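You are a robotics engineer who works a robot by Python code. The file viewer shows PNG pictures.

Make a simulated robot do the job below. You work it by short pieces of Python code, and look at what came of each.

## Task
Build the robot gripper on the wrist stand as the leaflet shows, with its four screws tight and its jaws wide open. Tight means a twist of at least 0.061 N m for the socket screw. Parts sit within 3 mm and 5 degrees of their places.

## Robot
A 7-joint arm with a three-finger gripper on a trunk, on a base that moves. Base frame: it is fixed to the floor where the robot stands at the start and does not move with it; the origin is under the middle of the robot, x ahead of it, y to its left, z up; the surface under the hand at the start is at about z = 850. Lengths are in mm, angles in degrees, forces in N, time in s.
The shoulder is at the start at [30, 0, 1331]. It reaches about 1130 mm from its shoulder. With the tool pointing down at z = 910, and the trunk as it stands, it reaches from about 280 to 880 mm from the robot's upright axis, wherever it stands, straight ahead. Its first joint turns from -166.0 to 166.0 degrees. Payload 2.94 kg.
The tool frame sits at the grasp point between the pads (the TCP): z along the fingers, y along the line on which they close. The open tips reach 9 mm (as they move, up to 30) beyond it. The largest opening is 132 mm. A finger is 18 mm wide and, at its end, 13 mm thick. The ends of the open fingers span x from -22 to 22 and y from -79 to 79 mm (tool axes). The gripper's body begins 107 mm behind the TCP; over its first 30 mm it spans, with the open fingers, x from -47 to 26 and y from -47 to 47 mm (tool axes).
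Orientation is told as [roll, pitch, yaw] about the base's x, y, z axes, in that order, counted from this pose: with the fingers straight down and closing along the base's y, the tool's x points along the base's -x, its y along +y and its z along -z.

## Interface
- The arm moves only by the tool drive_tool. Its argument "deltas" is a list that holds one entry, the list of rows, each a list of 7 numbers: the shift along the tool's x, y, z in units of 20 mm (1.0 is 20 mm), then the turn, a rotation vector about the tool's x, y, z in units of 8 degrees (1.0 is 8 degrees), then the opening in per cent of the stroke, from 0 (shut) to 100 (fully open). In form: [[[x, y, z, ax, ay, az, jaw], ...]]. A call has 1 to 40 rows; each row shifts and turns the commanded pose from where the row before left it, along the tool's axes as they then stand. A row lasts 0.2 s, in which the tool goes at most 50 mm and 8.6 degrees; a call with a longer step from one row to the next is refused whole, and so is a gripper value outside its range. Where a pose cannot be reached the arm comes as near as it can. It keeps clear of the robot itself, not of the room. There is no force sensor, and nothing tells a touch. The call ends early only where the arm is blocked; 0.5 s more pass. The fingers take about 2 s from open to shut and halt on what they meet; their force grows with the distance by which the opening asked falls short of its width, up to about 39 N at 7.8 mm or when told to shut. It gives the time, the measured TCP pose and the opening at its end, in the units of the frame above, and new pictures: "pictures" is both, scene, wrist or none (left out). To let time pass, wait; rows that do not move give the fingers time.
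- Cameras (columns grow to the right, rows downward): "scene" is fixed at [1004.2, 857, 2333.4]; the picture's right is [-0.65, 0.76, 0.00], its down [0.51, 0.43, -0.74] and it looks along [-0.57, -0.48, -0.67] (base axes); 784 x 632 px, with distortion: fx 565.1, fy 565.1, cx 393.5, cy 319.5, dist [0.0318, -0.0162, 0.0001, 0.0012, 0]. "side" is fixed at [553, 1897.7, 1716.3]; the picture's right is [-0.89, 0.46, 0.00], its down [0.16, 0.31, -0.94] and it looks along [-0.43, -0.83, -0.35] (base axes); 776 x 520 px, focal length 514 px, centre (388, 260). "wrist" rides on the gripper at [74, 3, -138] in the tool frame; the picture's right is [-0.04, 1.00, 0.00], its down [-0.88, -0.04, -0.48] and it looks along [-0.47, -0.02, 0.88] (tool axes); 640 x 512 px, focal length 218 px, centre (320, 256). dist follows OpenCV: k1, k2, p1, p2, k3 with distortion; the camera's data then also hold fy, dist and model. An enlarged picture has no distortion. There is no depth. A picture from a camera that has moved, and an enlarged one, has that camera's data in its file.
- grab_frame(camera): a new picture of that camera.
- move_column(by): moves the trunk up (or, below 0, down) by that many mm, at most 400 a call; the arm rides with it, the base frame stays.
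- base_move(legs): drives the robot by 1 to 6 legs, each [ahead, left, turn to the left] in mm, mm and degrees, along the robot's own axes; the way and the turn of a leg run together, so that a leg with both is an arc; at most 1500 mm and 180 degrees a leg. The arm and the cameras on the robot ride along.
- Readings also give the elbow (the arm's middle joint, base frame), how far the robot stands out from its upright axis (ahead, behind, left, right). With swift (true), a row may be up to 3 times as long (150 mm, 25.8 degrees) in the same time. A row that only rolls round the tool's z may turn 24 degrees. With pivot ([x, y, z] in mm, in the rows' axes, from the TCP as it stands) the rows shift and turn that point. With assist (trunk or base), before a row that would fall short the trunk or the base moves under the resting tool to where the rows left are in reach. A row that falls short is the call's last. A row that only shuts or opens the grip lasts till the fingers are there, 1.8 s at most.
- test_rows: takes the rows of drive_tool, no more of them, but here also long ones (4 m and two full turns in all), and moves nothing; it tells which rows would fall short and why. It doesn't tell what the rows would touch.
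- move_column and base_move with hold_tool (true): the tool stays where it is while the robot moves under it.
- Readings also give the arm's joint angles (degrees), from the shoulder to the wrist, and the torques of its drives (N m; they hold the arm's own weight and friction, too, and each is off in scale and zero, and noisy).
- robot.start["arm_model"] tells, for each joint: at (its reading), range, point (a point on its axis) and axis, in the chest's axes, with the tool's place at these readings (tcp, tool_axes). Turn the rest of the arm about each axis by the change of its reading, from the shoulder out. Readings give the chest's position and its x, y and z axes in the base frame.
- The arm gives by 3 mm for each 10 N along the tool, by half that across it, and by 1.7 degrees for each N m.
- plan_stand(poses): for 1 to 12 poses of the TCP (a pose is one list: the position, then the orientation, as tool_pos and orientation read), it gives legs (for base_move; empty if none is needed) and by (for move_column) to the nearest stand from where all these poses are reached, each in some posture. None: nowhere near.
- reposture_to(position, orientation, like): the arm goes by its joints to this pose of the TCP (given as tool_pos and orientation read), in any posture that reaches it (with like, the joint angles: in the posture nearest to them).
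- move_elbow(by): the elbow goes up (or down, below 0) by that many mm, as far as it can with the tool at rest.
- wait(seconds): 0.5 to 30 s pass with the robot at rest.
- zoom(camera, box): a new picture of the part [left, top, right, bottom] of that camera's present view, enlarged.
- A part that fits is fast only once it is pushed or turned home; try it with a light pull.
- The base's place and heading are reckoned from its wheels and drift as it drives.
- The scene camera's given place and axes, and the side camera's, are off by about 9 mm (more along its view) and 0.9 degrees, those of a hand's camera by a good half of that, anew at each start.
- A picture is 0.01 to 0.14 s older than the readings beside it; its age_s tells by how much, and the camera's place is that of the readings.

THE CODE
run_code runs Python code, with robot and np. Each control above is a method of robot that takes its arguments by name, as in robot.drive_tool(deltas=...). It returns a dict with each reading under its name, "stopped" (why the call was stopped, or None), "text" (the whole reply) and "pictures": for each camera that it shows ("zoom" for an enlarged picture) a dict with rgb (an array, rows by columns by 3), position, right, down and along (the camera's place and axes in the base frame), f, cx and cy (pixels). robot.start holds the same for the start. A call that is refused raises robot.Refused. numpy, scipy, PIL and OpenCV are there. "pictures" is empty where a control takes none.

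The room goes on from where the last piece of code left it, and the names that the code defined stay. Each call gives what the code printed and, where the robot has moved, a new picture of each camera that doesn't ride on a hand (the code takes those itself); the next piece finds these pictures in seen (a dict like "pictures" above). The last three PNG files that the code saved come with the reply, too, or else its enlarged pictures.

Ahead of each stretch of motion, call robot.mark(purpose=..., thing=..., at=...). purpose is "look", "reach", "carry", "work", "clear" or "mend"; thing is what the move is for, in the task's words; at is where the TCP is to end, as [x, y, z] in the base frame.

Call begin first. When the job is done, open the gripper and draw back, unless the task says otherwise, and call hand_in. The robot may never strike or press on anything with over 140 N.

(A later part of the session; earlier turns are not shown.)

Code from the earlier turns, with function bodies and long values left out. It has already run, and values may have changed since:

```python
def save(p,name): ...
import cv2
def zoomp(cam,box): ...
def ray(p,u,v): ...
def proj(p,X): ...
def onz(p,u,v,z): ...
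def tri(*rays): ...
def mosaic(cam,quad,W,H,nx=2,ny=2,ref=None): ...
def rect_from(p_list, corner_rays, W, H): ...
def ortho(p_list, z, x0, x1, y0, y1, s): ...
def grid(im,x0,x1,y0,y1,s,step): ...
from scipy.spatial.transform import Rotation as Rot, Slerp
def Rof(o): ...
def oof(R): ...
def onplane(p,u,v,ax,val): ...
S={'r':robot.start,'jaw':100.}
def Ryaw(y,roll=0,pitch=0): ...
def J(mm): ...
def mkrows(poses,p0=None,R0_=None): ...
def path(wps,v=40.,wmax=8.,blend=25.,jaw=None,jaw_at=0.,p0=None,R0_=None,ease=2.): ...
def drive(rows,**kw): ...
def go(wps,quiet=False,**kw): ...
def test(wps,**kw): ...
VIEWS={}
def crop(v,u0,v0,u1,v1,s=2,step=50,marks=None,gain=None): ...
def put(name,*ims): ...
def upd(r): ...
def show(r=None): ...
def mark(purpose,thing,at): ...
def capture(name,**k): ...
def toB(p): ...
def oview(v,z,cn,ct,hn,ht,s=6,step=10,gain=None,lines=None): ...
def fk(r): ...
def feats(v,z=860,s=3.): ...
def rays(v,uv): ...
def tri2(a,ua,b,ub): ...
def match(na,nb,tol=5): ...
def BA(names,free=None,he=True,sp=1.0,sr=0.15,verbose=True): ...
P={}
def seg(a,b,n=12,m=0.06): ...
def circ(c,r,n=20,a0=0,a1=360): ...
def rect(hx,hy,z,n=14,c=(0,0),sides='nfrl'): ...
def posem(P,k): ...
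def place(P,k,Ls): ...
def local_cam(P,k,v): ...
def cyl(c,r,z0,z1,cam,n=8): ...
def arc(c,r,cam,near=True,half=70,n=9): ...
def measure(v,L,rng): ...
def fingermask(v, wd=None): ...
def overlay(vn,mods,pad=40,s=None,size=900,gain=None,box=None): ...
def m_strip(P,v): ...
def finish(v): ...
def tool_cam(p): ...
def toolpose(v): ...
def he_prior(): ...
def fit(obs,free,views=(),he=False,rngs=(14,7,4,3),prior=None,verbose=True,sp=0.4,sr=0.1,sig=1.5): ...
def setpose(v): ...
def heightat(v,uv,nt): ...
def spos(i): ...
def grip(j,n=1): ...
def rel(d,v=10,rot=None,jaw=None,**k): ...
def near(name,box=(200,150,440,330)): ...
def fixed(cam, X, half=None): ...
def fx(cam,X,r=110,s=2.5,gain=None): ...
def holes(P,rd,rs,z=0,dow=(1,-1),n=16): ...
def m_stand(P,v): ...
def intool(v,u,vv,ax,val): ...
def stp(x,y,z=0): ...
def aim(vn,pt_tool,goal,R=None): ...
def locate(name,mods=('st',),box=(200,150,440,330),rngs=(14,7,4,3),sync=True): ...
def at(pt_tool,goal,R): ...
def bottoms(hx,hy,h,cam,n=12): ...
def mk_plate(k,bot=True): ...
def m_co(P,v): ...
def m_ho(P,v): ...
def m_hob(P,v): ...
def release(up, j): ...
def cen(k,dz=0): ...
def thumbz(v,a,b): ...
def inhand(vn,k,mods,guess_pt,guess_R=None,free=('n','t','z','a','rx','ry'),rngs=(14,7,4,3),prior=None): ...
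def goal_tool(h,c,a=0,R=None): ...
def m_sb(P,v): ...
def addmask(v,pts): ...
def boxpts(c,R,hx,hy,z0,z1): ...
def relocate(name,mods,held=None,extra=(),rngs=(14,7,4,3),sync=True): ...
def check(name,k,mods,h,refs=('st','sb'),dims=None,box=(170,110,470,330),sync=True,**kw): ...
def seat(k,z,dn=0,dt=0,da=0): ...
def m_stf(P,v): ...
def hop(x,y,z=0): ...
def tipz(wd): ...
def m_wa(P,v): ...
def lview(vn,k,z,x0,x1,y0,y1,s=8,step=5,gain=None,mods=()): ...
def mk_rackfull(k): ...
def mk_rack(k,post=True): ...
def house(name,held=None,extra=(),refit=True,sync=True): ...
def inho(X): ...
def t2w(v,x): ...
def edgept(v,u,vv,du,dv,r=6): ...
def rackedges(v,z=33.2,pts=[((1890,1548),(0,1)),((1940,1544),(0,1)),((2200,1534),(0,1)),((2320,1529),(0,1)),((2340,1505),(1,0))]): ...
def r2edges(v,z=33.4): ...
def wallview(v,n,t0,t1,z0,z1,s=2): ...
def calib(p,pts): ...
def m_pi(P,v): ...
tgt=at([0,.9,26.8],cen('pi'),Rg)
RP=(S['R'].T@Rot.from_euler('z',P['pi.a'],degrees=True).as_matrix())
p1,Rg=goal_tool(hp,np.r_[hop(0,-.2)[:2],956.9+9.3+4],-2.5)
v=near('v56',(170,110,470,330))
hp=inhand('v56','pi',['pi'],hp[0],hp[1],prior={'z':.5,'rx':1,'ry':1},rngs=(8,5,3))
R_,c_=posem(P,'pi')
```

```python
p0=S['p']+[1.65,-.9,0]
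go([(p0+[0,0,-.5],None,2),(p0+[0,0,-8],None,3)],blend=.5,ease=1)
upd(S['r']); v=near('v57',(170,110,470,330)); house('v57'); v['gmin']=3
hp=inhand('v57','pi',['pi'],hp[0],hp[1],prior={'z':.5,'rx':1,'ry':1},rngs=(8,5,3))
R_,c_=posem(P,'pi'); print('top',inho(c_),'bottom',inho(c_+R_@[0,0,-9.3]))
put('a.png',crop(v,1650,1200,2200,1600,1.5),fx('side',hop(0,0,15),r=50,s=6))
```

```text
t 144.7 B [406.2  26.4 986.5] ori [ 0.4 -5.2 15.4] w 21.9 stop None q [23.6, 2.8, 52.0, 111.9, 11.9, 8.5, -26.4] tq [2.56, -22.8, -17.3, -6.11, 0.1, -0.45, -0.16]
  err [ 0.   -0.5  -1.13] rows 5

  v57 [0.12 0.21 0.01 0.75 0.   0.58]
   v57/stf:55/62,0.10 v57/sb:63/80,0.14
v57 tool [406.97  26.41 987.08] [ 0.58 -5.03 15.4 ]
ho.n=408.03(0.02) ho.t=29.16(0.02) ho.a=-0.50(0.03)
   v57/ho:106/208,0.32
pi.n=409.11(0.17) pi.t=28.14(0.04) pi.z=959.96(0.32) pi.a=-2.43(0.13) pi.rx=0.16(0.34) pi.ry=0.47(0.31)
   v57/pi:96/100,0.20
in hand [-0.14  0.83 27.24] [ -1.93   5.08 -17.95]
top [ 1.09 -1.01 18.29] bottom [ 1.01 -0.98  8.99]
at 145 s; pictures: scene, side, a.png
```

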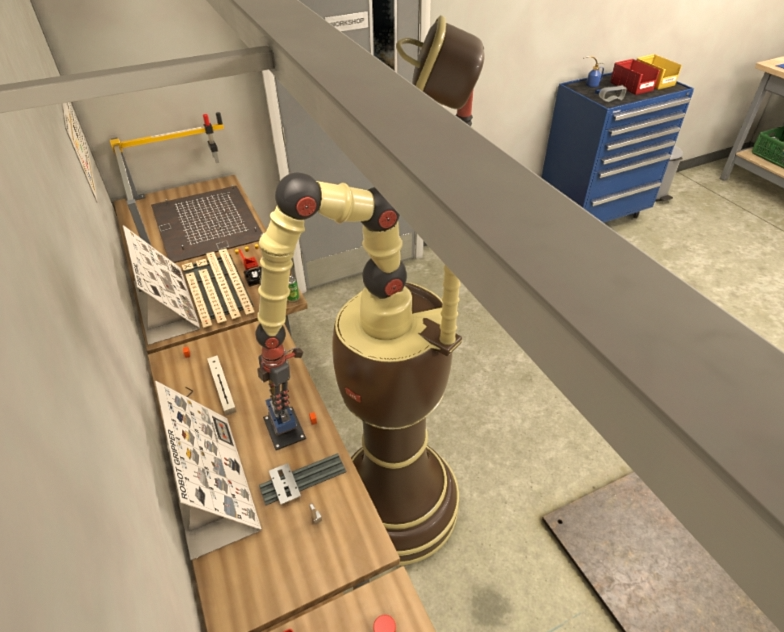

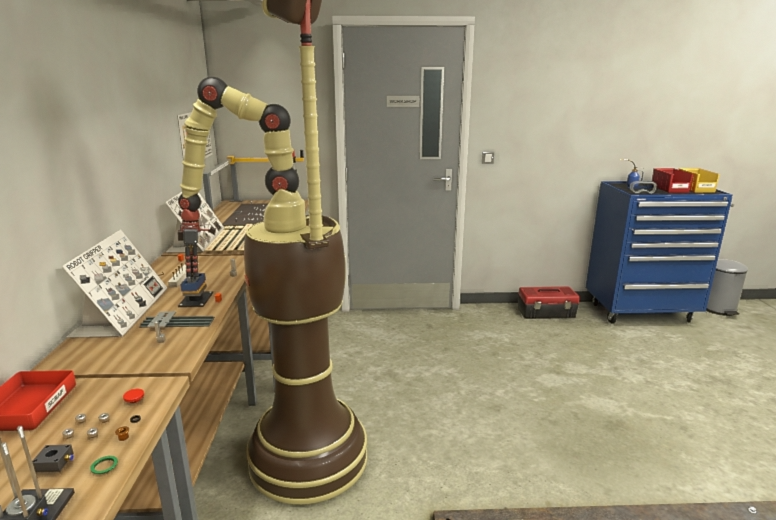

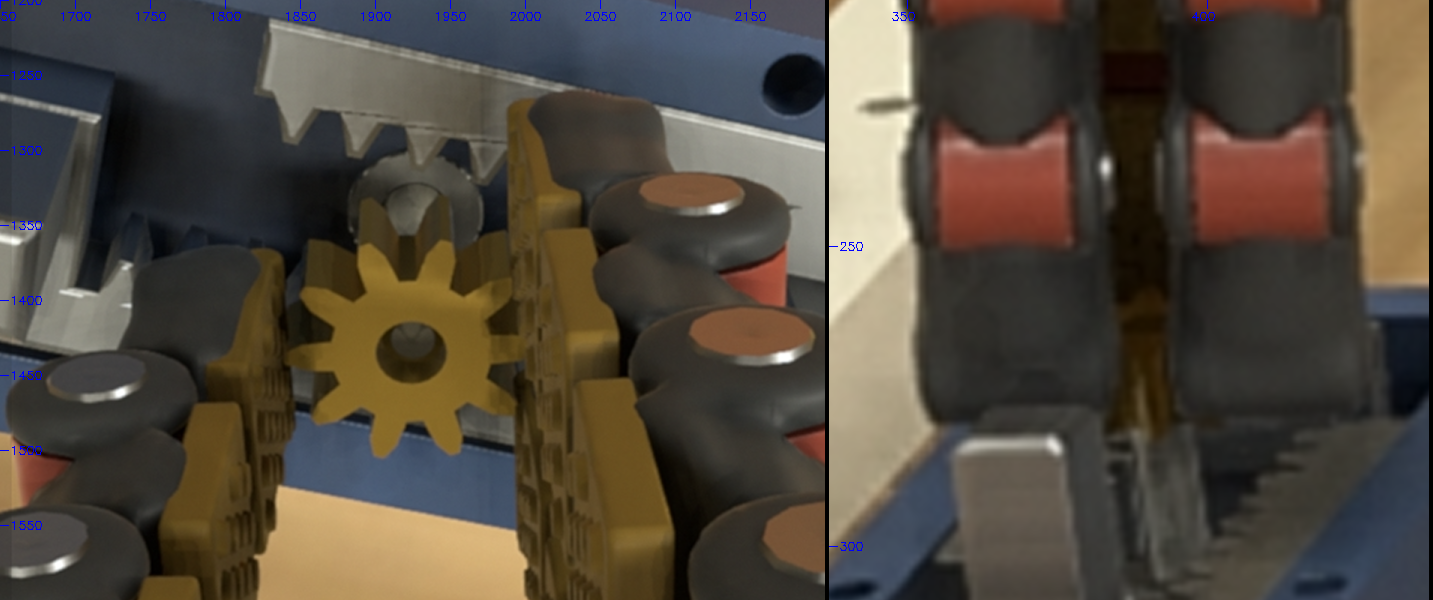

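```python
p0=S['p']+[-.9,.6,0]
go([(p0+[0,0,-4],None,4),(p0+[0,0,-11.5],None,3)],blend=.5,ease=1)
upd(S['r']); v=near('v58',(170,110,470,330)); house('v58'); v['gmin']=3
hp=inhand('v58','pi',['pi'],hp[0],hp[1],prior={'z':.5,'rx':1,'ry':1},rngs=(8,5,3))
R_,c_=posem(P,'pi'); print('top',inho(c_),'bottom',inho(c_+R_@[0,0,-9.3]))
put('a.png',crop(v,1750,1250,2100,1550,2.4,gain=.8))
```

```text
t 146.1 B [405.   26.3 975.2] ori [ 0.4 -5.2 15.4] w 21.9 stop None q [23.5, 3.4, 53.8, 110.5, 13.6, 7.5, -28.0] tq [3.19, -22.47, -17.31, -5.9, 0.05, -0.5, -0.13]
  err [-1.11 -0.73 -0.38] rows 5

  v58 [0.17 0.22 0.02 1.26 0.47 0.8 ]
   v58/stf:57/62,0.17 v58/sb:65/80,0.12
v58 tool [406.23  26.75 976.  ] [ 0.63 -5.03 15.4 ]
ho.n=408.01(0.02) ho.t=29.10(0.02) ho.a=-0.49(0.03)
   v58/ho:90/208,0.30
pi.n=408.37(0.18) pi.t=28.50(0.05) pi.z=948.86(0.34) pi.a=-2.48(0.14) pi.rx=0.10(0.35) pi.ry=0.50(0.31)
   v58/pi:89/100,0.22
in hand [-0.14  0.82 27.26] [ -2.05   5.09 -18.02]
top [ 0.37 -0.59  7.19] bottom [ 0.29 -0.57 -2.11]
at 146 s; pictures: scene, side, a.png
```

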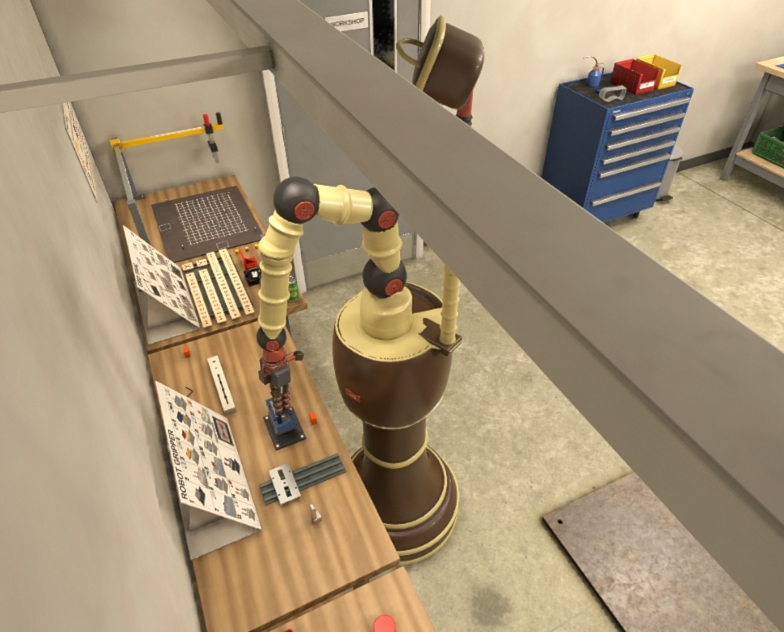

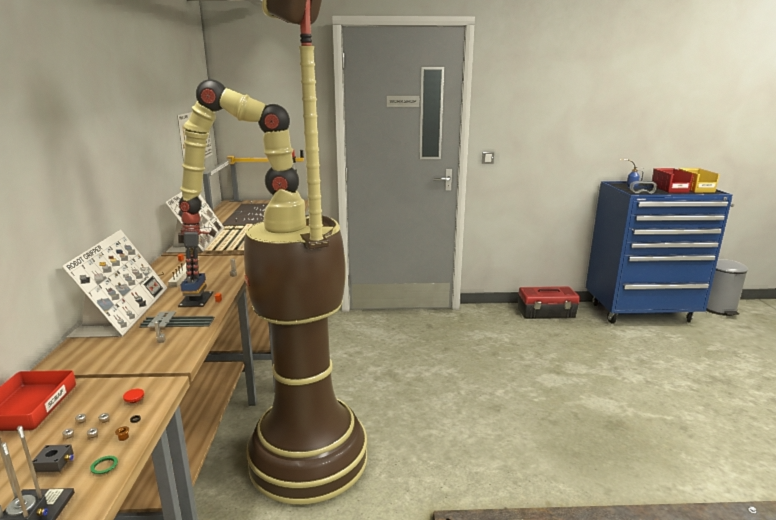

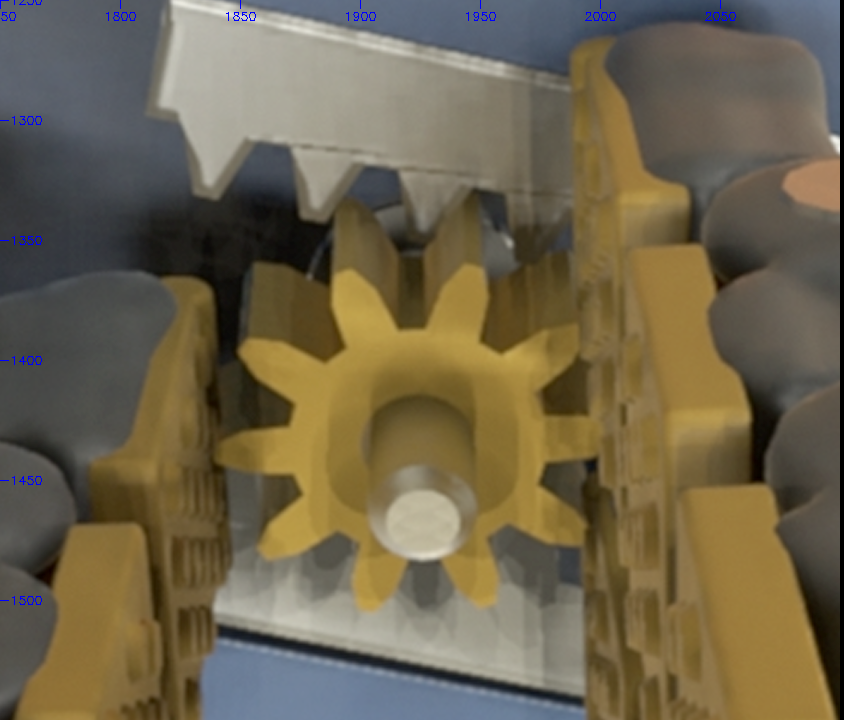

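```python
mark('clear','pinion',S['p']+[0,0,35])
release(0,J(26))
upd(S['r']); v=near('v59',(170,110,470,330)); house('v59'); v['gmin']=3
c=hop(0,0,-.7); P.update({'pi.n':c[0],'pi.t':c[1],'pi.z':c[2],'pi.rx':0,'pi.ry':0})
fit([('v59','pi')],['pi.n','pi.t','pi.a','pi.z'],sig=.7,rngs=(8,5,3)); print(inho(cen('pi')))
put('a.png',crop(v,1750,1250,2100,1550,2.4,gain=.8))
```

```text
t 147.2 B [405.2  26.8 975.1] ori [ 0.4 -5.1 15.4] w 25.8 stop None q [23.4, 3.6, 53.5, 110.6, 13.2, 7.5, -27.5] tq [2.63, -21.73, -17.35, -6.07, 0.05, -0.34, -0.08]

  v59 [0.15 0.15 0.04 1.1  0.5  0.81]
   v59/stf:56/62,0.16 v59/sb:65/80,0.14
v59 tool [406.26  27.31 975.91] [ 0.59 -4.99 15.43]
ho.n=408.02(0.02) ho.t=29.11(0.02) ho.a=-0.48(0.03)
   v59/ho:87/208,0.31
pi.n=407.75(0.17) pi.t=28.82(0.04) pi.a=-2.41(0.10) pi.z=941.09(0.33)
   v59/pi:86/100,0.21
[-0.27 -0.3  -0.58]
at 147 s; pictures: scene, side, a.png
```

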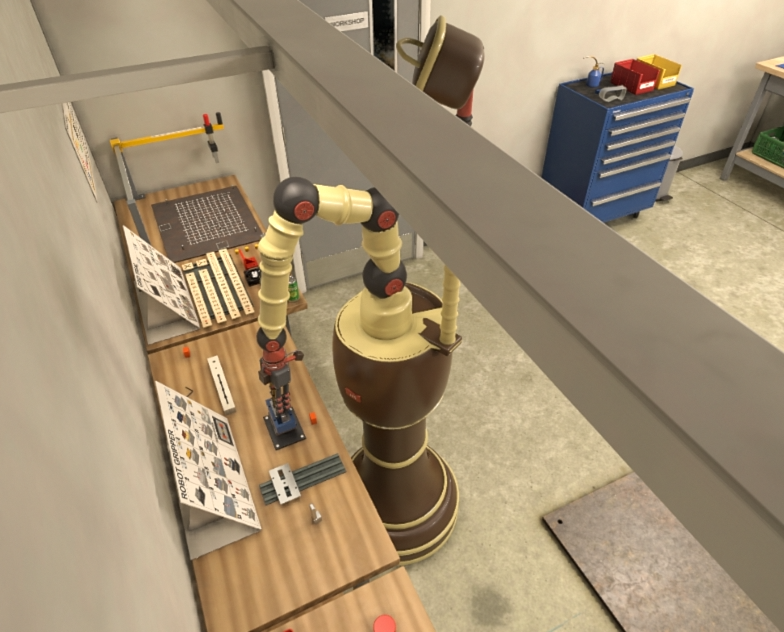

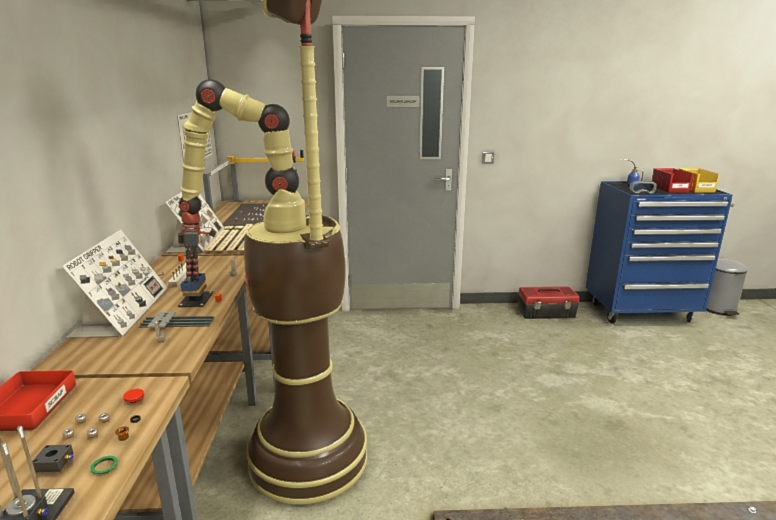

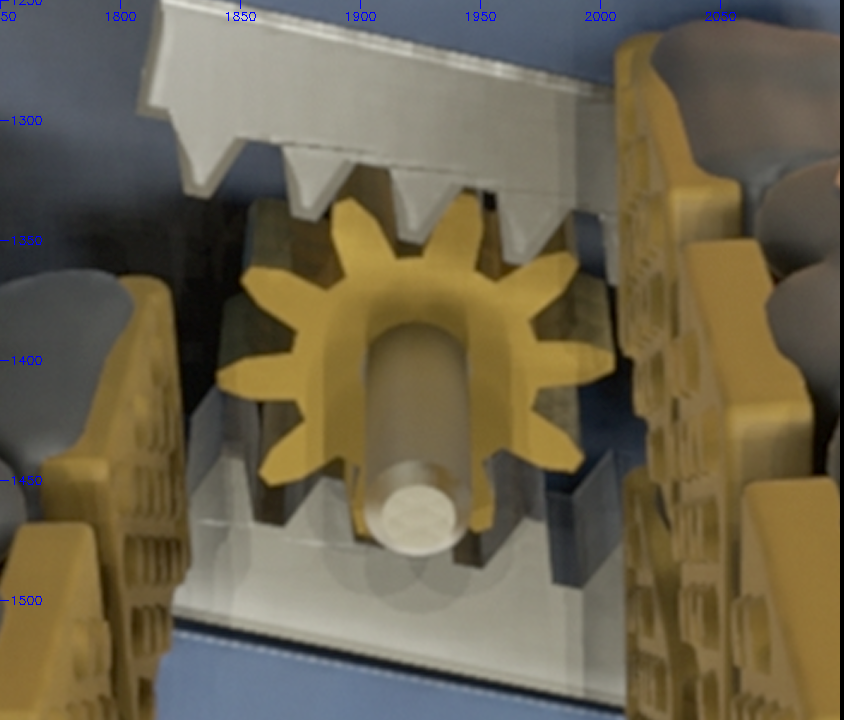

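```python
Rg=Ryaw(P['co.a']); pre=cen('co',42)
mark('reach','cover',pre)
go([(S['p']+[0,0,40],None,20),(pre+[-10,-40,95],Rg),(pre,Rg,25)],blend=25,jaw=J(131),jaw_at=.2)
v=locate('v60',('co',),box=(170,110,470,330))
tgt=cen('co',11)
go([(tgt,Rg)],v=12)
v=locate('v61',('co',),box=(170,110,470,330)); e=tgt-S['p']; print(e)
put('a.png',crop(v,1250,1100,2600,1750,.6))
```

```text
t 150.8 B [468.7 228.4 906.1] ori [-0.3 -0.1 -0.3] w 130.1 stop None q [-1.7, 27.3, 43.9, 92.2, -0.8, 16.3, 27.1] tq [2.81, -31.49, -18.93, -6.13, 0.1, -0.19, -0.13]
  err [ 0.05  0.32 -0.79] rows 13
v60 tool [468.56 228.07 906.09] [-0.2  -0.13 -0.27] corr [ 0.1  -0.03  0.03 -0.17 -0.35 -0.01] ['co 224 pts 0.23']
t 152.2 B [468.7 227.5 875.2] ori [ 0.  -0.2 -0.8] w 130.1 stop None q [-1.7, 30.8, 44.9, 89.9, 0.0, 13.9, 26.7] tq [2.94, -32.03, -18.1, -5.93, 0.14, -0.32, -0.18]
  err [ 0.01 -0.57 -0.69] rows 5
v61 tool [468.27 227.93 876.07] [ 0.08 -0.17 -0.77] corr [ 0.08  0.03  0.03 -0.42  0.4   0.87] ['co 216 pts 0.23']
[ 0.41  0.17 -0.18]
at 152 s; pictures: scene, side, a.png
```

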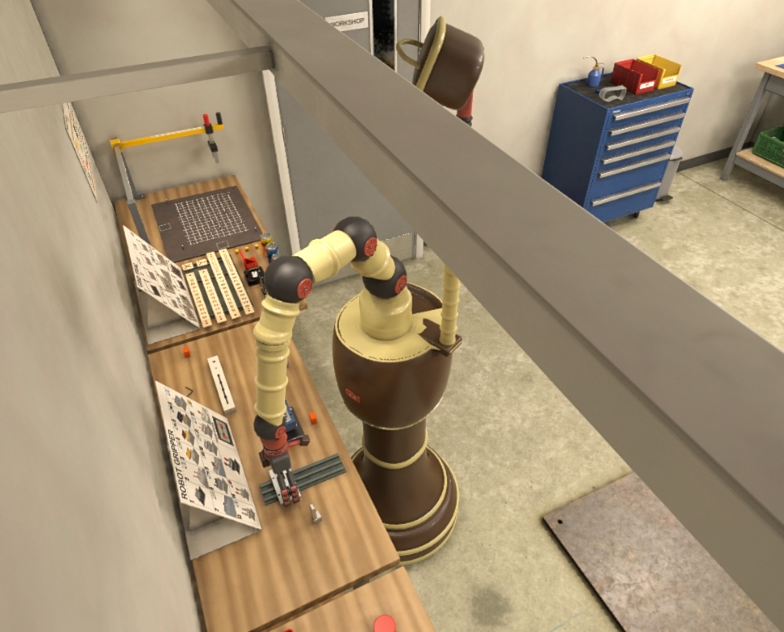

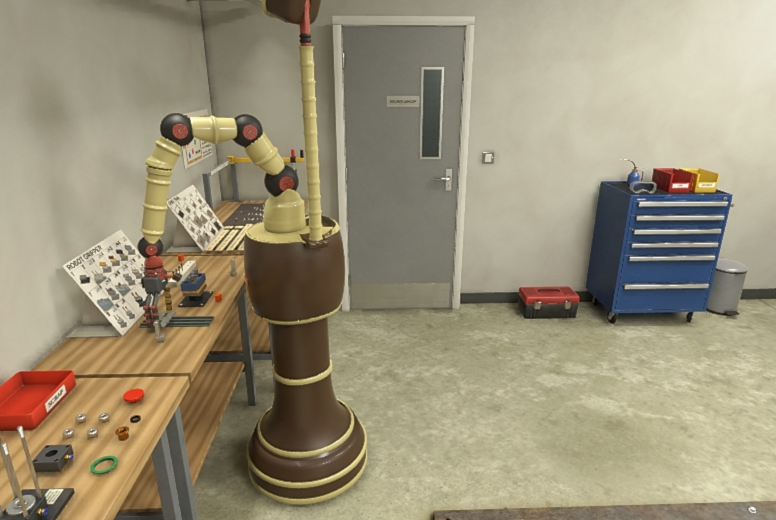

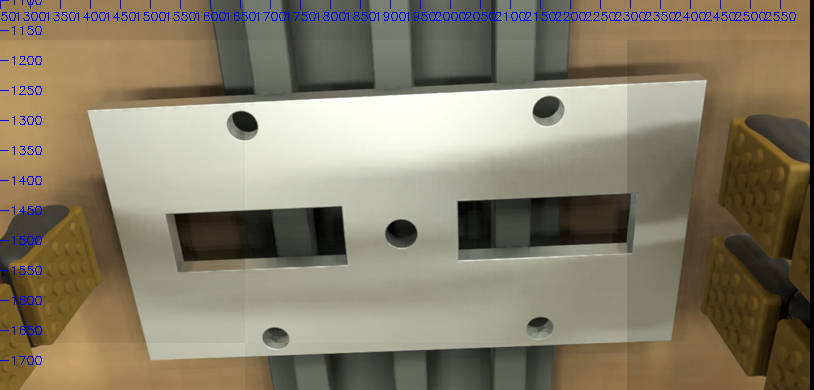

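```python
grip(J(110))
upd(S['r']); v=near('v62',(170,110,470,330)); v['corr']=VIEWS['v61']['corr'].copy(); setpose(v); v['mask']*=0; S['p'],S['R']=toolpose(v)
hc=inhand('v62','co',['co'],[-.4,0,11.2])
p1,Rg=goal_tool(hc,hop(-.3,0,33.5),P['ho.a'])
mark('carry','cover',p1)
go([(S['p']+[0,0,15],None,10),(S['p']+[0,0,135],None,32),(p1+[0,0,24],Rg),(p1,None,12)],blend=22)
def check2(name,k,mods,h,dims,**kw):
    upd(S['r']); v=near(name,(170,110,470,330))
    relocate(name,('stf','sb'),held=(h[0],)+tuple(dims))
    hh=inhand(name,k,mods,h[0],h[1],**kw); print('  part in housing',inho(cen(k)),'yaw',round(P[k+'.a']-P['ho.a'],2)); return hh
hc=check2('v63','co',['co'],hc,(31,61,-6,1))
put('a.png',crop(VIEWS['v63'],1250,1000,2600,1750,.7))
```

```text
t 153.5 B [468.9 228.2 876.7] ori [-0.1 -0.2 -0.8] w 120.0 stop None q [-1.8, 30.8, 44.8, 89.9, -0.5, 14.1, 27.3] tq [3.82, -31.32, -17.27, -5.17, -0.08, -0.12, -0.22]
co.n=468.82(0.02) co.t=228.29(0.01) co.z=865.89(0.03) co.a=-0.55(0.02) co.rx=0.14(0.05) co.ry=-0.01(0.05)
   v62/co:220/224,0.24
in hand [-0.35 -0.25 11.69] [0.15 0.16 0.22]
t 157.4 B [407.3  27.8 984.8] ori [ 0.  -0.2 -0.8] w 120.0 stop None q [22.0, 8.0, 46.7, 111.5, 0.1, 13.5, 3.0] tq [2.37, -23.56, -17.53, -6.03, 0.14, -0.19, -0.2]
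  err [-0.08 -1.65 -2.05] rows 15

  v63 [0.02 0.2  0.03 1.1  0.41 0.51]
   v63/stf:53/62,0.12 v63/sb:63/80,0.19
v63 tool [408.36  28.16 985.31] [ 0.02  0.01 -0.77]
co.n=408.74(0.02) co.t=27.91(0.01) co.z=973.54(0.03) co.a=-0.55(0.02) co.rx=0.20(0.05) co.ry=0.24(0.05)
   v63/co:222/224,0.32
in hand [-0.39 -0.25 11.78] [0.18 0.24 0.22]
  part in housing [ 0.73 -1.19 31.87] yaw -0.08
at 157 s; pictures: scene, side, a.png
```

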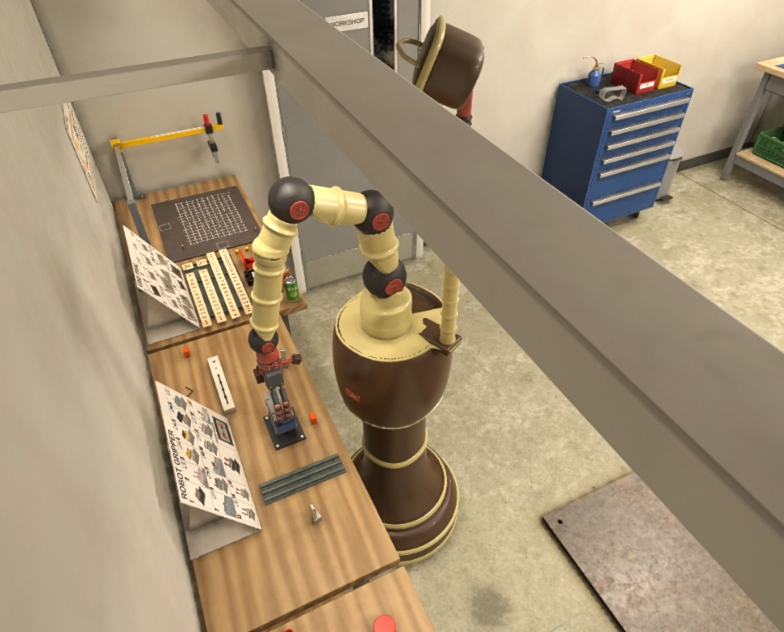

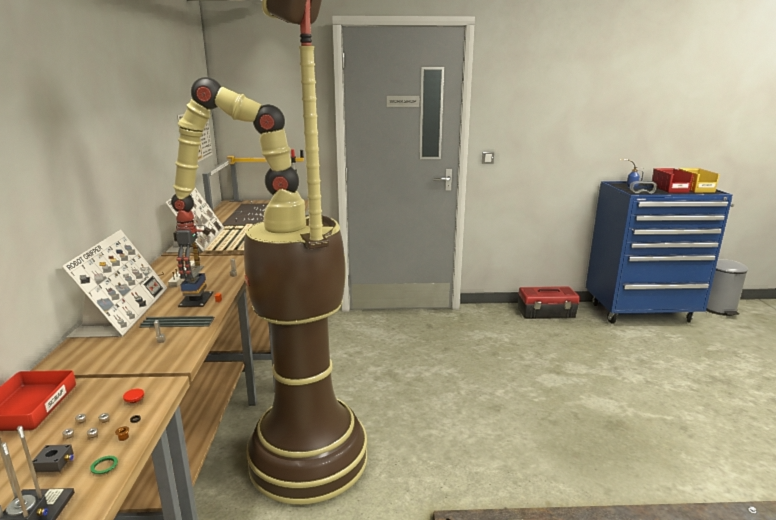

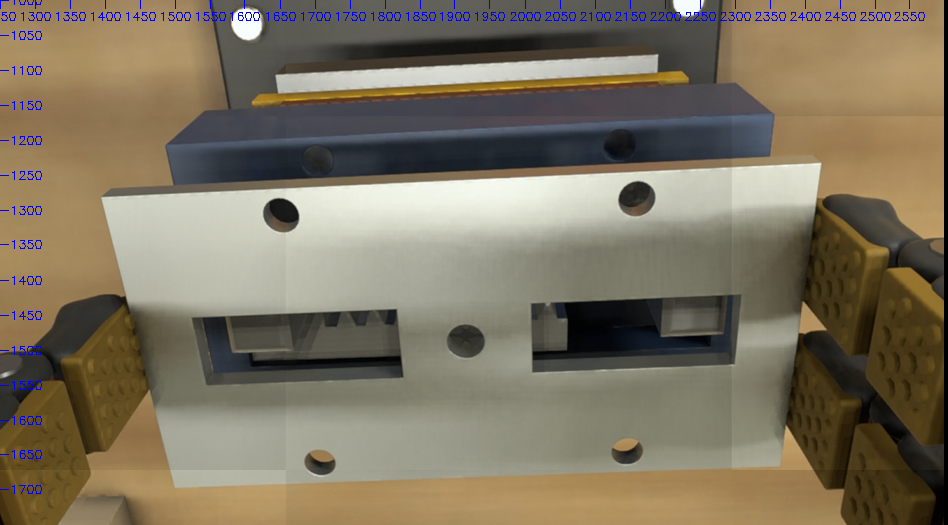

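```python
p0=S['p']+[-1.2,1.2,0]
mark('carry','cover',p0+[0,0,-27])
go([(p0+[0,0,-.5],None,2),(p0+[0,0,-9.5],None,3)],blend=.5,ease=1)
hc=check2('v64','co',['co'],hc,(31,61,-6,1))
put('a.png',crop(VIEWS['v64'],1350,1150,2500,1720,.8))
```

```text
t 159.0 B [407.3  29.9 975.7] ori [ 0.  -0.2 -0.8] w 120.0 stop None q [21.9, 9.0, 47.4, 111.0, 0.3, 12.3, 2.9] tq [3.16, -24.35, -16.9, -5.31, 0.11, -0.32, -0.13]
  err [ 0.1   0.58 -0.11] rows 5

  v64 [0.03 0.2  0.03 0.21 0.29 0.18]
   v64/stf:54/62,0.12 v64/sb:65/80,0.11
v64 tool [407.47  30.24 975.88] [ 0.03 -0.   -0.77]
co.n=407.85(0.02) co.t=29.98(0.01) co.z=964.10(0.03) co.a=-0.54(0.02) co.rx=0.22(0.05) co.ry=0.23(0.05)
   v64/co:218/224,0.31
in hand [-0.39 -0.26 11.78] [0.19 0.23 0.23]
  part in housing [-0.17  0.87 22.43] yaw -0.07
at 159 s; pictures: scene, side, a.png
```

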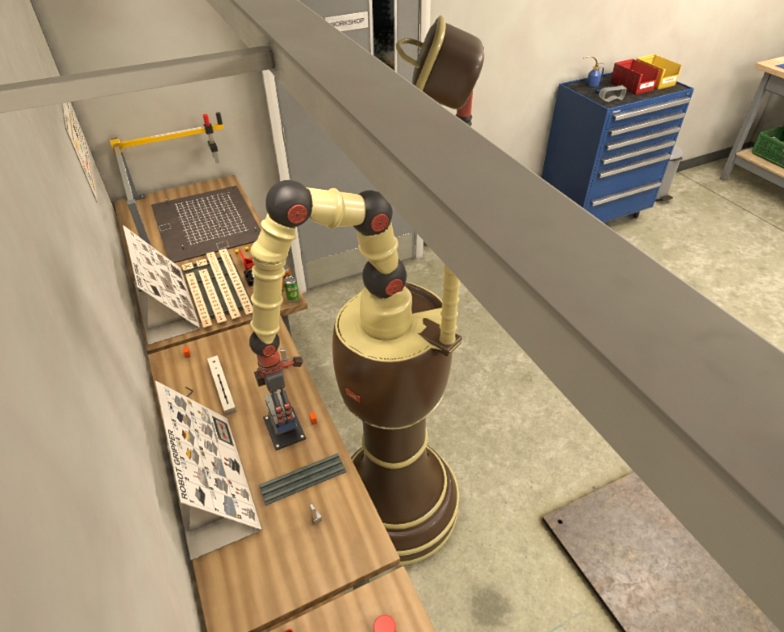

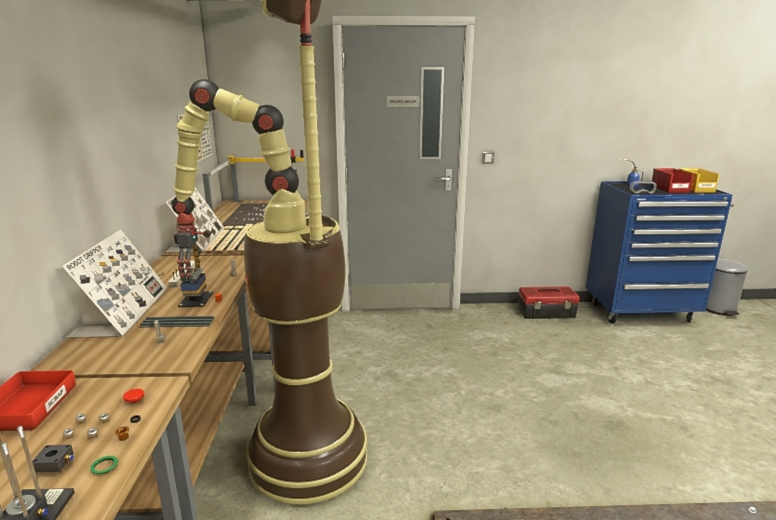

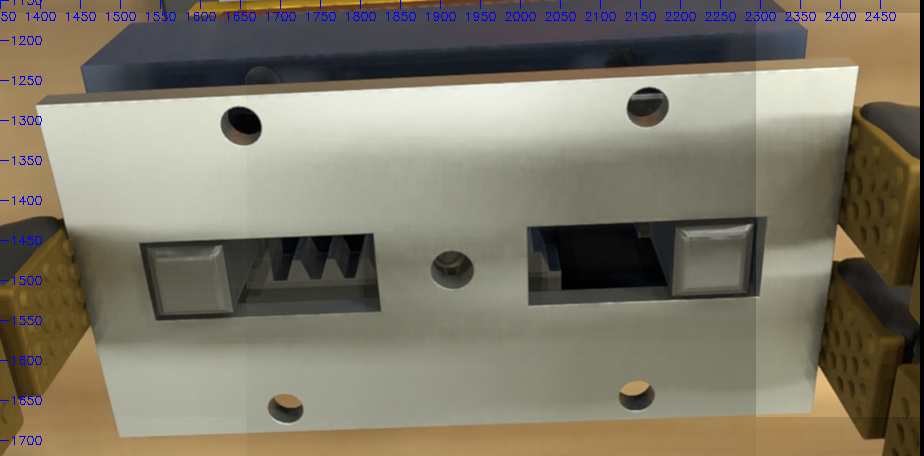

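```python
p0=S['p']+[0,-.7,0]
go([(p0+[0,0,-.5],None,2),(p0+[0,0,-8],None,3)],blend=.5,ease=1)
hc=check2('v65','co',['co'],hc,(31,61,-6,1))
put('a.png',crop(VIEWS['v65'],1350,1150,2500,1720,.8))
```

```text
t 160.1 B [407.4  29.6 967.8] ori [ 0.  -0.2 -0.8] w 120.0 stop None q [21.9, 9.9, 48.0, 110.4, 0.2, 11.5, 3.0] tq [2.59, -23.78, -16.8, -5.59, 0.07, -0.28, -0.22]
  err [-0.04  0.05 -0.08] rows 4

  v65 [ 0.06  0.22  0.01 -0.87 -0.19  0.56]
   v65/stf:56/62,0.11 v65/sb:66/80,0.13
v65 tool [406.55  29.39 968.36] [ 0.06  0.02 -0.79]
co.n=406.94(0.02) co.t=29.14(0.01) co.z=956.56(0.04) co.a=-0.57(0.02) co.rx=0.24(0.05) co.ry=0.25(0.05)
   v65/co:199/224,0.31
in hand [-0.4  -0.26 11.8 ] [0.18 0.23 0.22]
  part in housing [-1.08  0.02 14.89] yaw -0.09
at 160 s; pictures: scene, side, a.png
```

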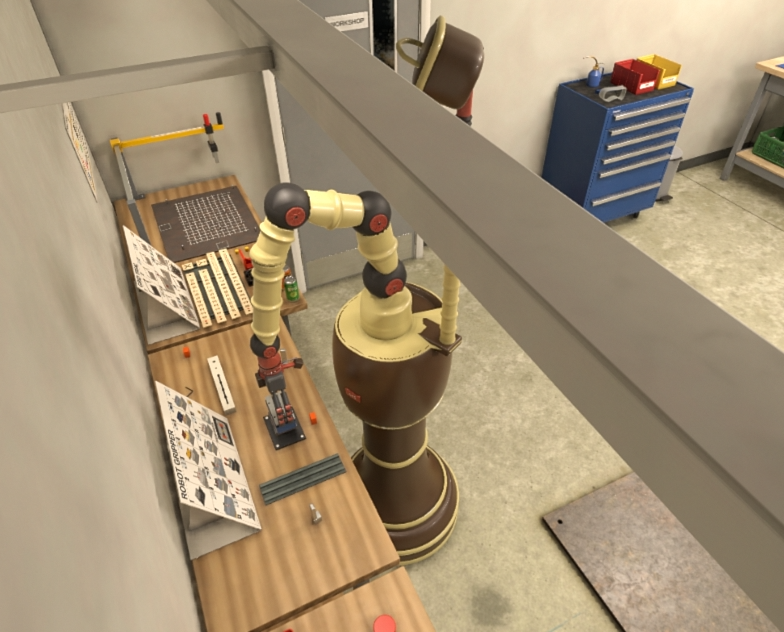

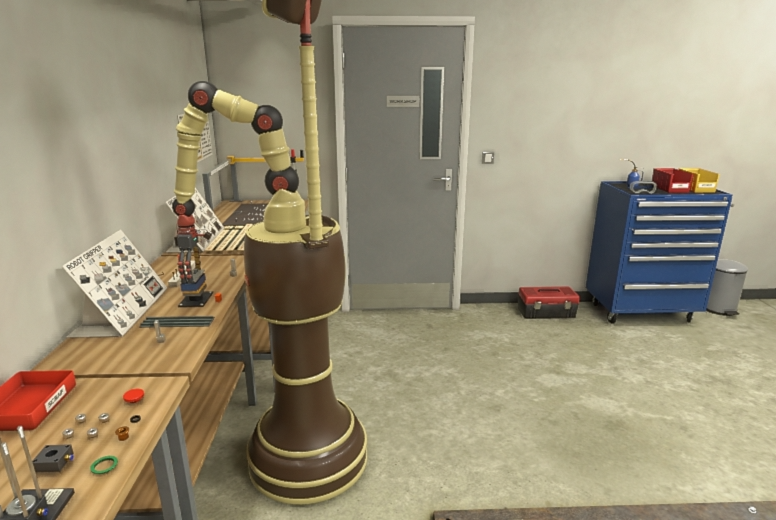

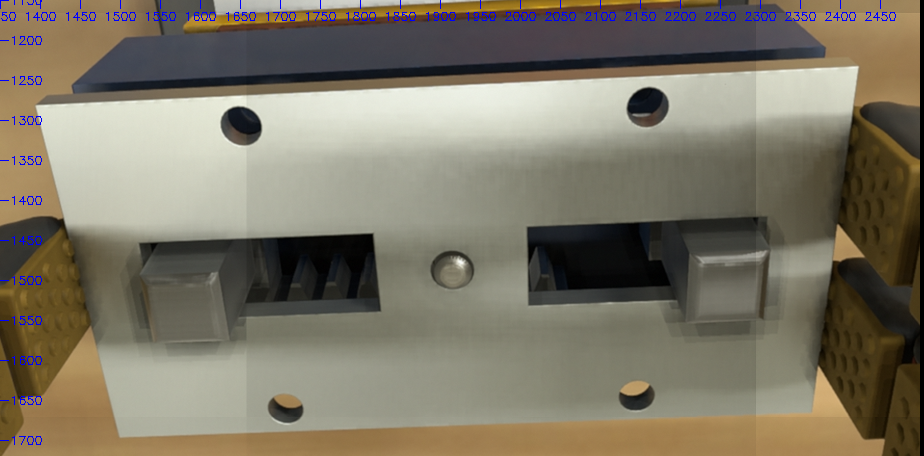

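```python
def lv(vn,k,plane_x,y0,y1,z0,z1,s=10):
    v=VIEWS[vn]; R,c=posem(P,k)
    yy,zz=np.meshgrid(np.arange(y1,y0,-1/s),np.arange(z1,z0,-1/s)); X=np.stack([np.full(yy.shape,float(plane_x)),yy,zz],-1)@R.T+c
    q=proj(v,X).astype(np.float32); return cv2.remap(v['rgb'],q[...,0],q[...,1],cv2.INTER_CUBIC)
def profile(vn,y):
    v=VIEWS[vn]; out=[]
    for name,x,z in [('stand top',-33.83,0),('yel bot',-30,0),('yel top',-30,8),('brown top',-30,12),('ho top',-30,42.1)]:
        out.append((name,proj(v,stp(x,y,z)).round(1)))
    return out
for vn in ('v52','v65'):
    pr=profile(vn,10); print(pr)
ims=[]
for vn in ('v52','v63','v65'):
    pr=profile(vn,38); u,v0=pr[0][1]; ims.append(crop(VIEWS[vn],u-40,v0-20,u+90,v0+110,4,step=20,marks=[a[1] for a in pr],gain=.7))
put('a.png',*ims)
```

```text
[('stand top', array([1945.7, 1004.3])), ('yel bot', array([1946.5, 1025.6])), ('yel top', array([1947.2, 1031.2])), ('brown top', array([1947.6, 1034.1])), ('ho top', array([1950.8, 1058.9]))]
[('stand top', array([1970.4, 1121.1])), ('yel bot', array([1971.3, 1146.6])), ('yel top', array([1972.7, 1158.3])), ('brown top', array([1973.4, 1164.4])), ('ho top', array([1980.1, 1219.3]))]
at 160 s; pictures: a.png
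```

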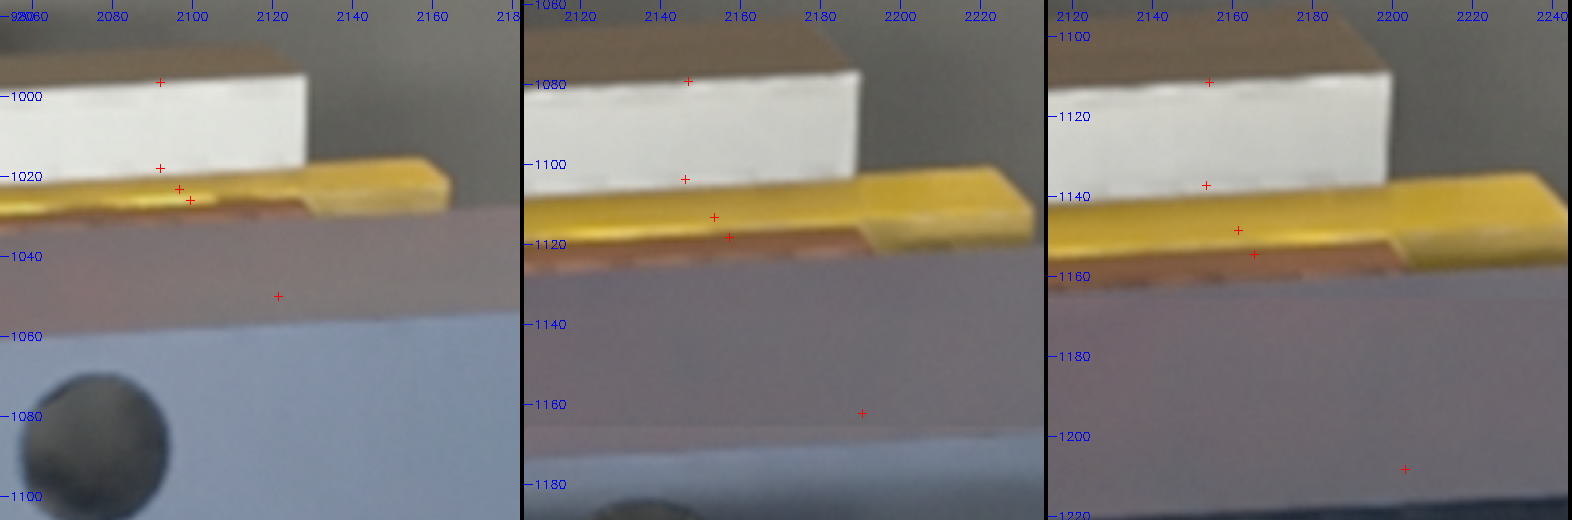

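```python
p0=S['p']+[-.5,-.1,0]
go([(p0+[0,0,-9.7],None,3)],ease=1)
hc=check2('v66','co',['co'],hc,(31,61,-6,1)); print('cover on stand',posem(P,'st')[0].T@(cen('co')-stp(0,0)))
def stack(vn,ys=(38,-38)):
    ims=[]
    for y in ys:
        pr=profile(vn,y); u,v0=pr[0][1]; ims.append(crop(VIEWS[vn],u-50,v0-15,u+70,v0+145,4,step=20,marks=[a[1] for a in pr],gain=.7))
    return ims
put('a.png',*stack('v66'),crop(VIEWS['v66'],1350,1150,2500,1720,.6))
```

```text
t 161.6 B [405.7  29.3 958.6] ori [-0.1 -0.2 -0.8] w 120.0 stop None q [21.9, 11.0, 48.6, 109.6, 0.0, 10.4, 3.2] tq [2.75, -25.05, -16.88, -4.82, 0.23, -0.23, -0.24]
  err [-0.38  0.05 -0.06] rows 5

  v66 [0.1  0.14 0.03 1.17 0.08 0.04]
   v66/stf:58/62,0.13 v66/sb:65/80,0.11
v66 tool [406.84  29.42 958.64] [-0.   -0.06 -0.77]
co.n=407.25(0.02) co.t=29.16(0.01) co.z=946.84(0.04) co.a=-0.55(0.02) co.rx=0.17(0.05) co.ry=0.14(0.05)
   v66/co:189/224,0.33
in hand [-0.4  -0.25 11.8 ] [0.18 0.2  0.22]
  part in housing [-0.77  0.04  5.17] yaw -0.07
cover on stand [ 0.16  0.33 47.34]
at 162 s; pictures: scene, side, a.png
```

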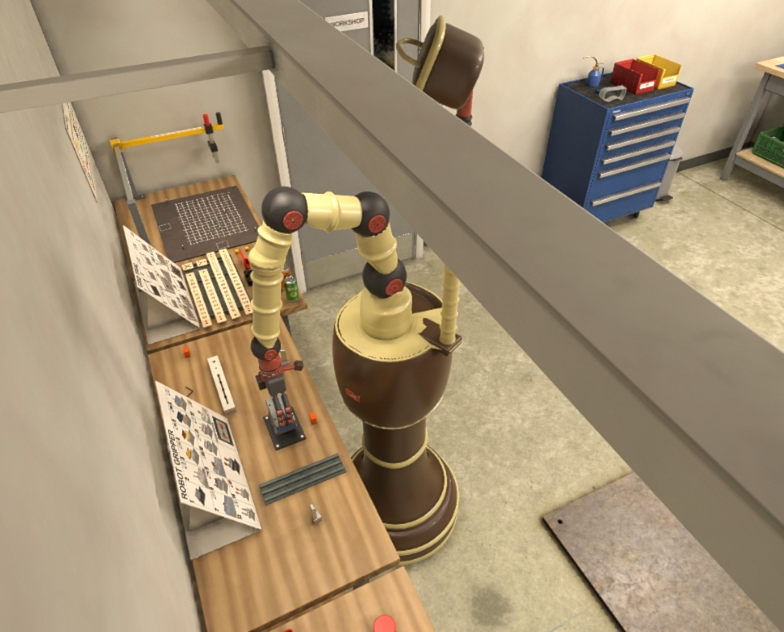

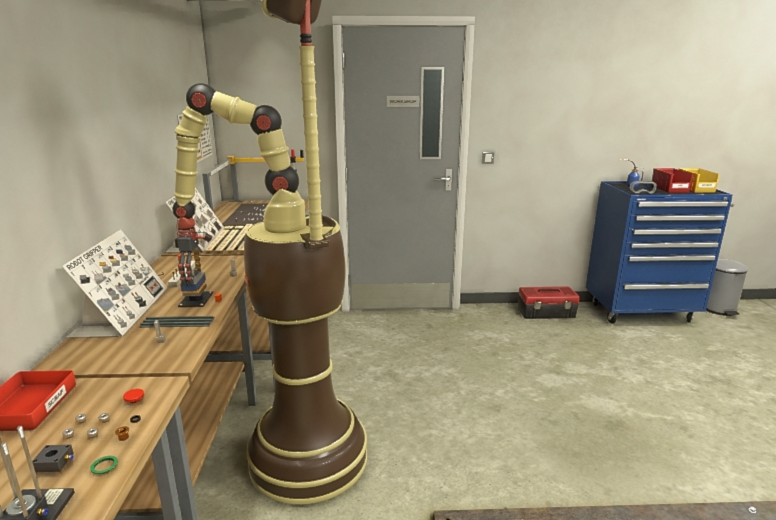

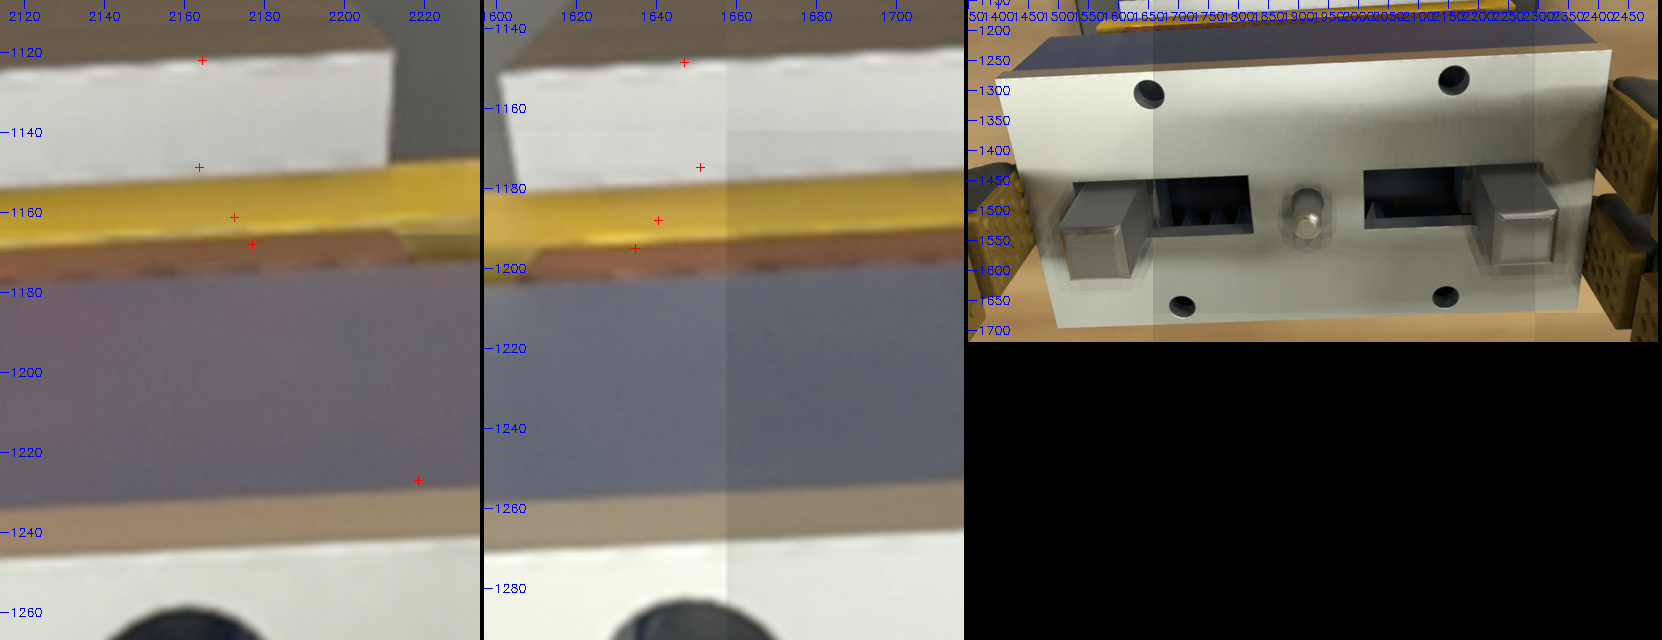

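```python
mark('work','cover',S['p']+[-1,0,0])
rel([-1.5,-.2,0],v=1,ease=1)
def offs(vn):
    v=VIEWS[vn]; Rs=posem(P,'st')[0]; out={}
    for name,z in [('yel',0),('brown',8),('ho',12)]:
        o=[]
        for y in (32,-32):
            uv=proj(v,stp(-29.6,y,z)); e=edgept(v,*uv,0,1,r=5 if name!='yel' else 7); o.append((Rs.T@(onz(v,*e,P['st.z']+z)-stp(0,0)))[0]+30)
        out[name]=np.round(o,2)
    print(out)
offs('v66')
hc=check2('v67','co',['co'],hc,(31,61,-6,1)); print('cover on stand',posem(P,'st')[0].T@(cen('co')-stp(0,0)));offs('v67')
put('a.png',*stack('v67'))
```

```text
t 162.3 B [405.8  29.  959.1] ori [-0.1 -0.3 -0.8] w 120.0 stop None q [21.9, 11.0, 48.6, 109.7, -0.4, 10.3, 3.6] tq [3.56, -23.31, -15.37, -3.46, -0.27, 0.22, 0.1]
  err [ 0.5  -0.24  0.46] rows 3
{'yel': array([0.36, 0.55]), 'brown': array([0.58, 0.79]), 'ho': array([-0.22, -0.19])}

  v67 [ 0.04  0.21  0.04  0.43  0.51 -0.54]
   v67/stf:57/62,0.13 v67/sb:64/80,0.09
v67 tool [406.27  29.48 958.56] [-0.06 -0.09 -0.76]
co.n=406.68(0.02) co.t=29.21(0.01) co.z=946.77(0.04) co.a=-0.54(0.02) co.rx=0.12(0.05) co.ry=0.12(0.05)
   v67/co:195/224,0.32
in hand [-0.4  -0.25 11.79] [0.18 0.2  0.23]
  part in housing [-1.34  0.09  5.1 ] yaw -0.06
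cover on stand [-0.41  0.37 47.27]
{'yel': array([0.36, 0.58]), 'brown': array([0.61, 0.65]), 'ho': array([ 0.99, -0.23])}
at 162 s; pictures: scene, side, a.png
```

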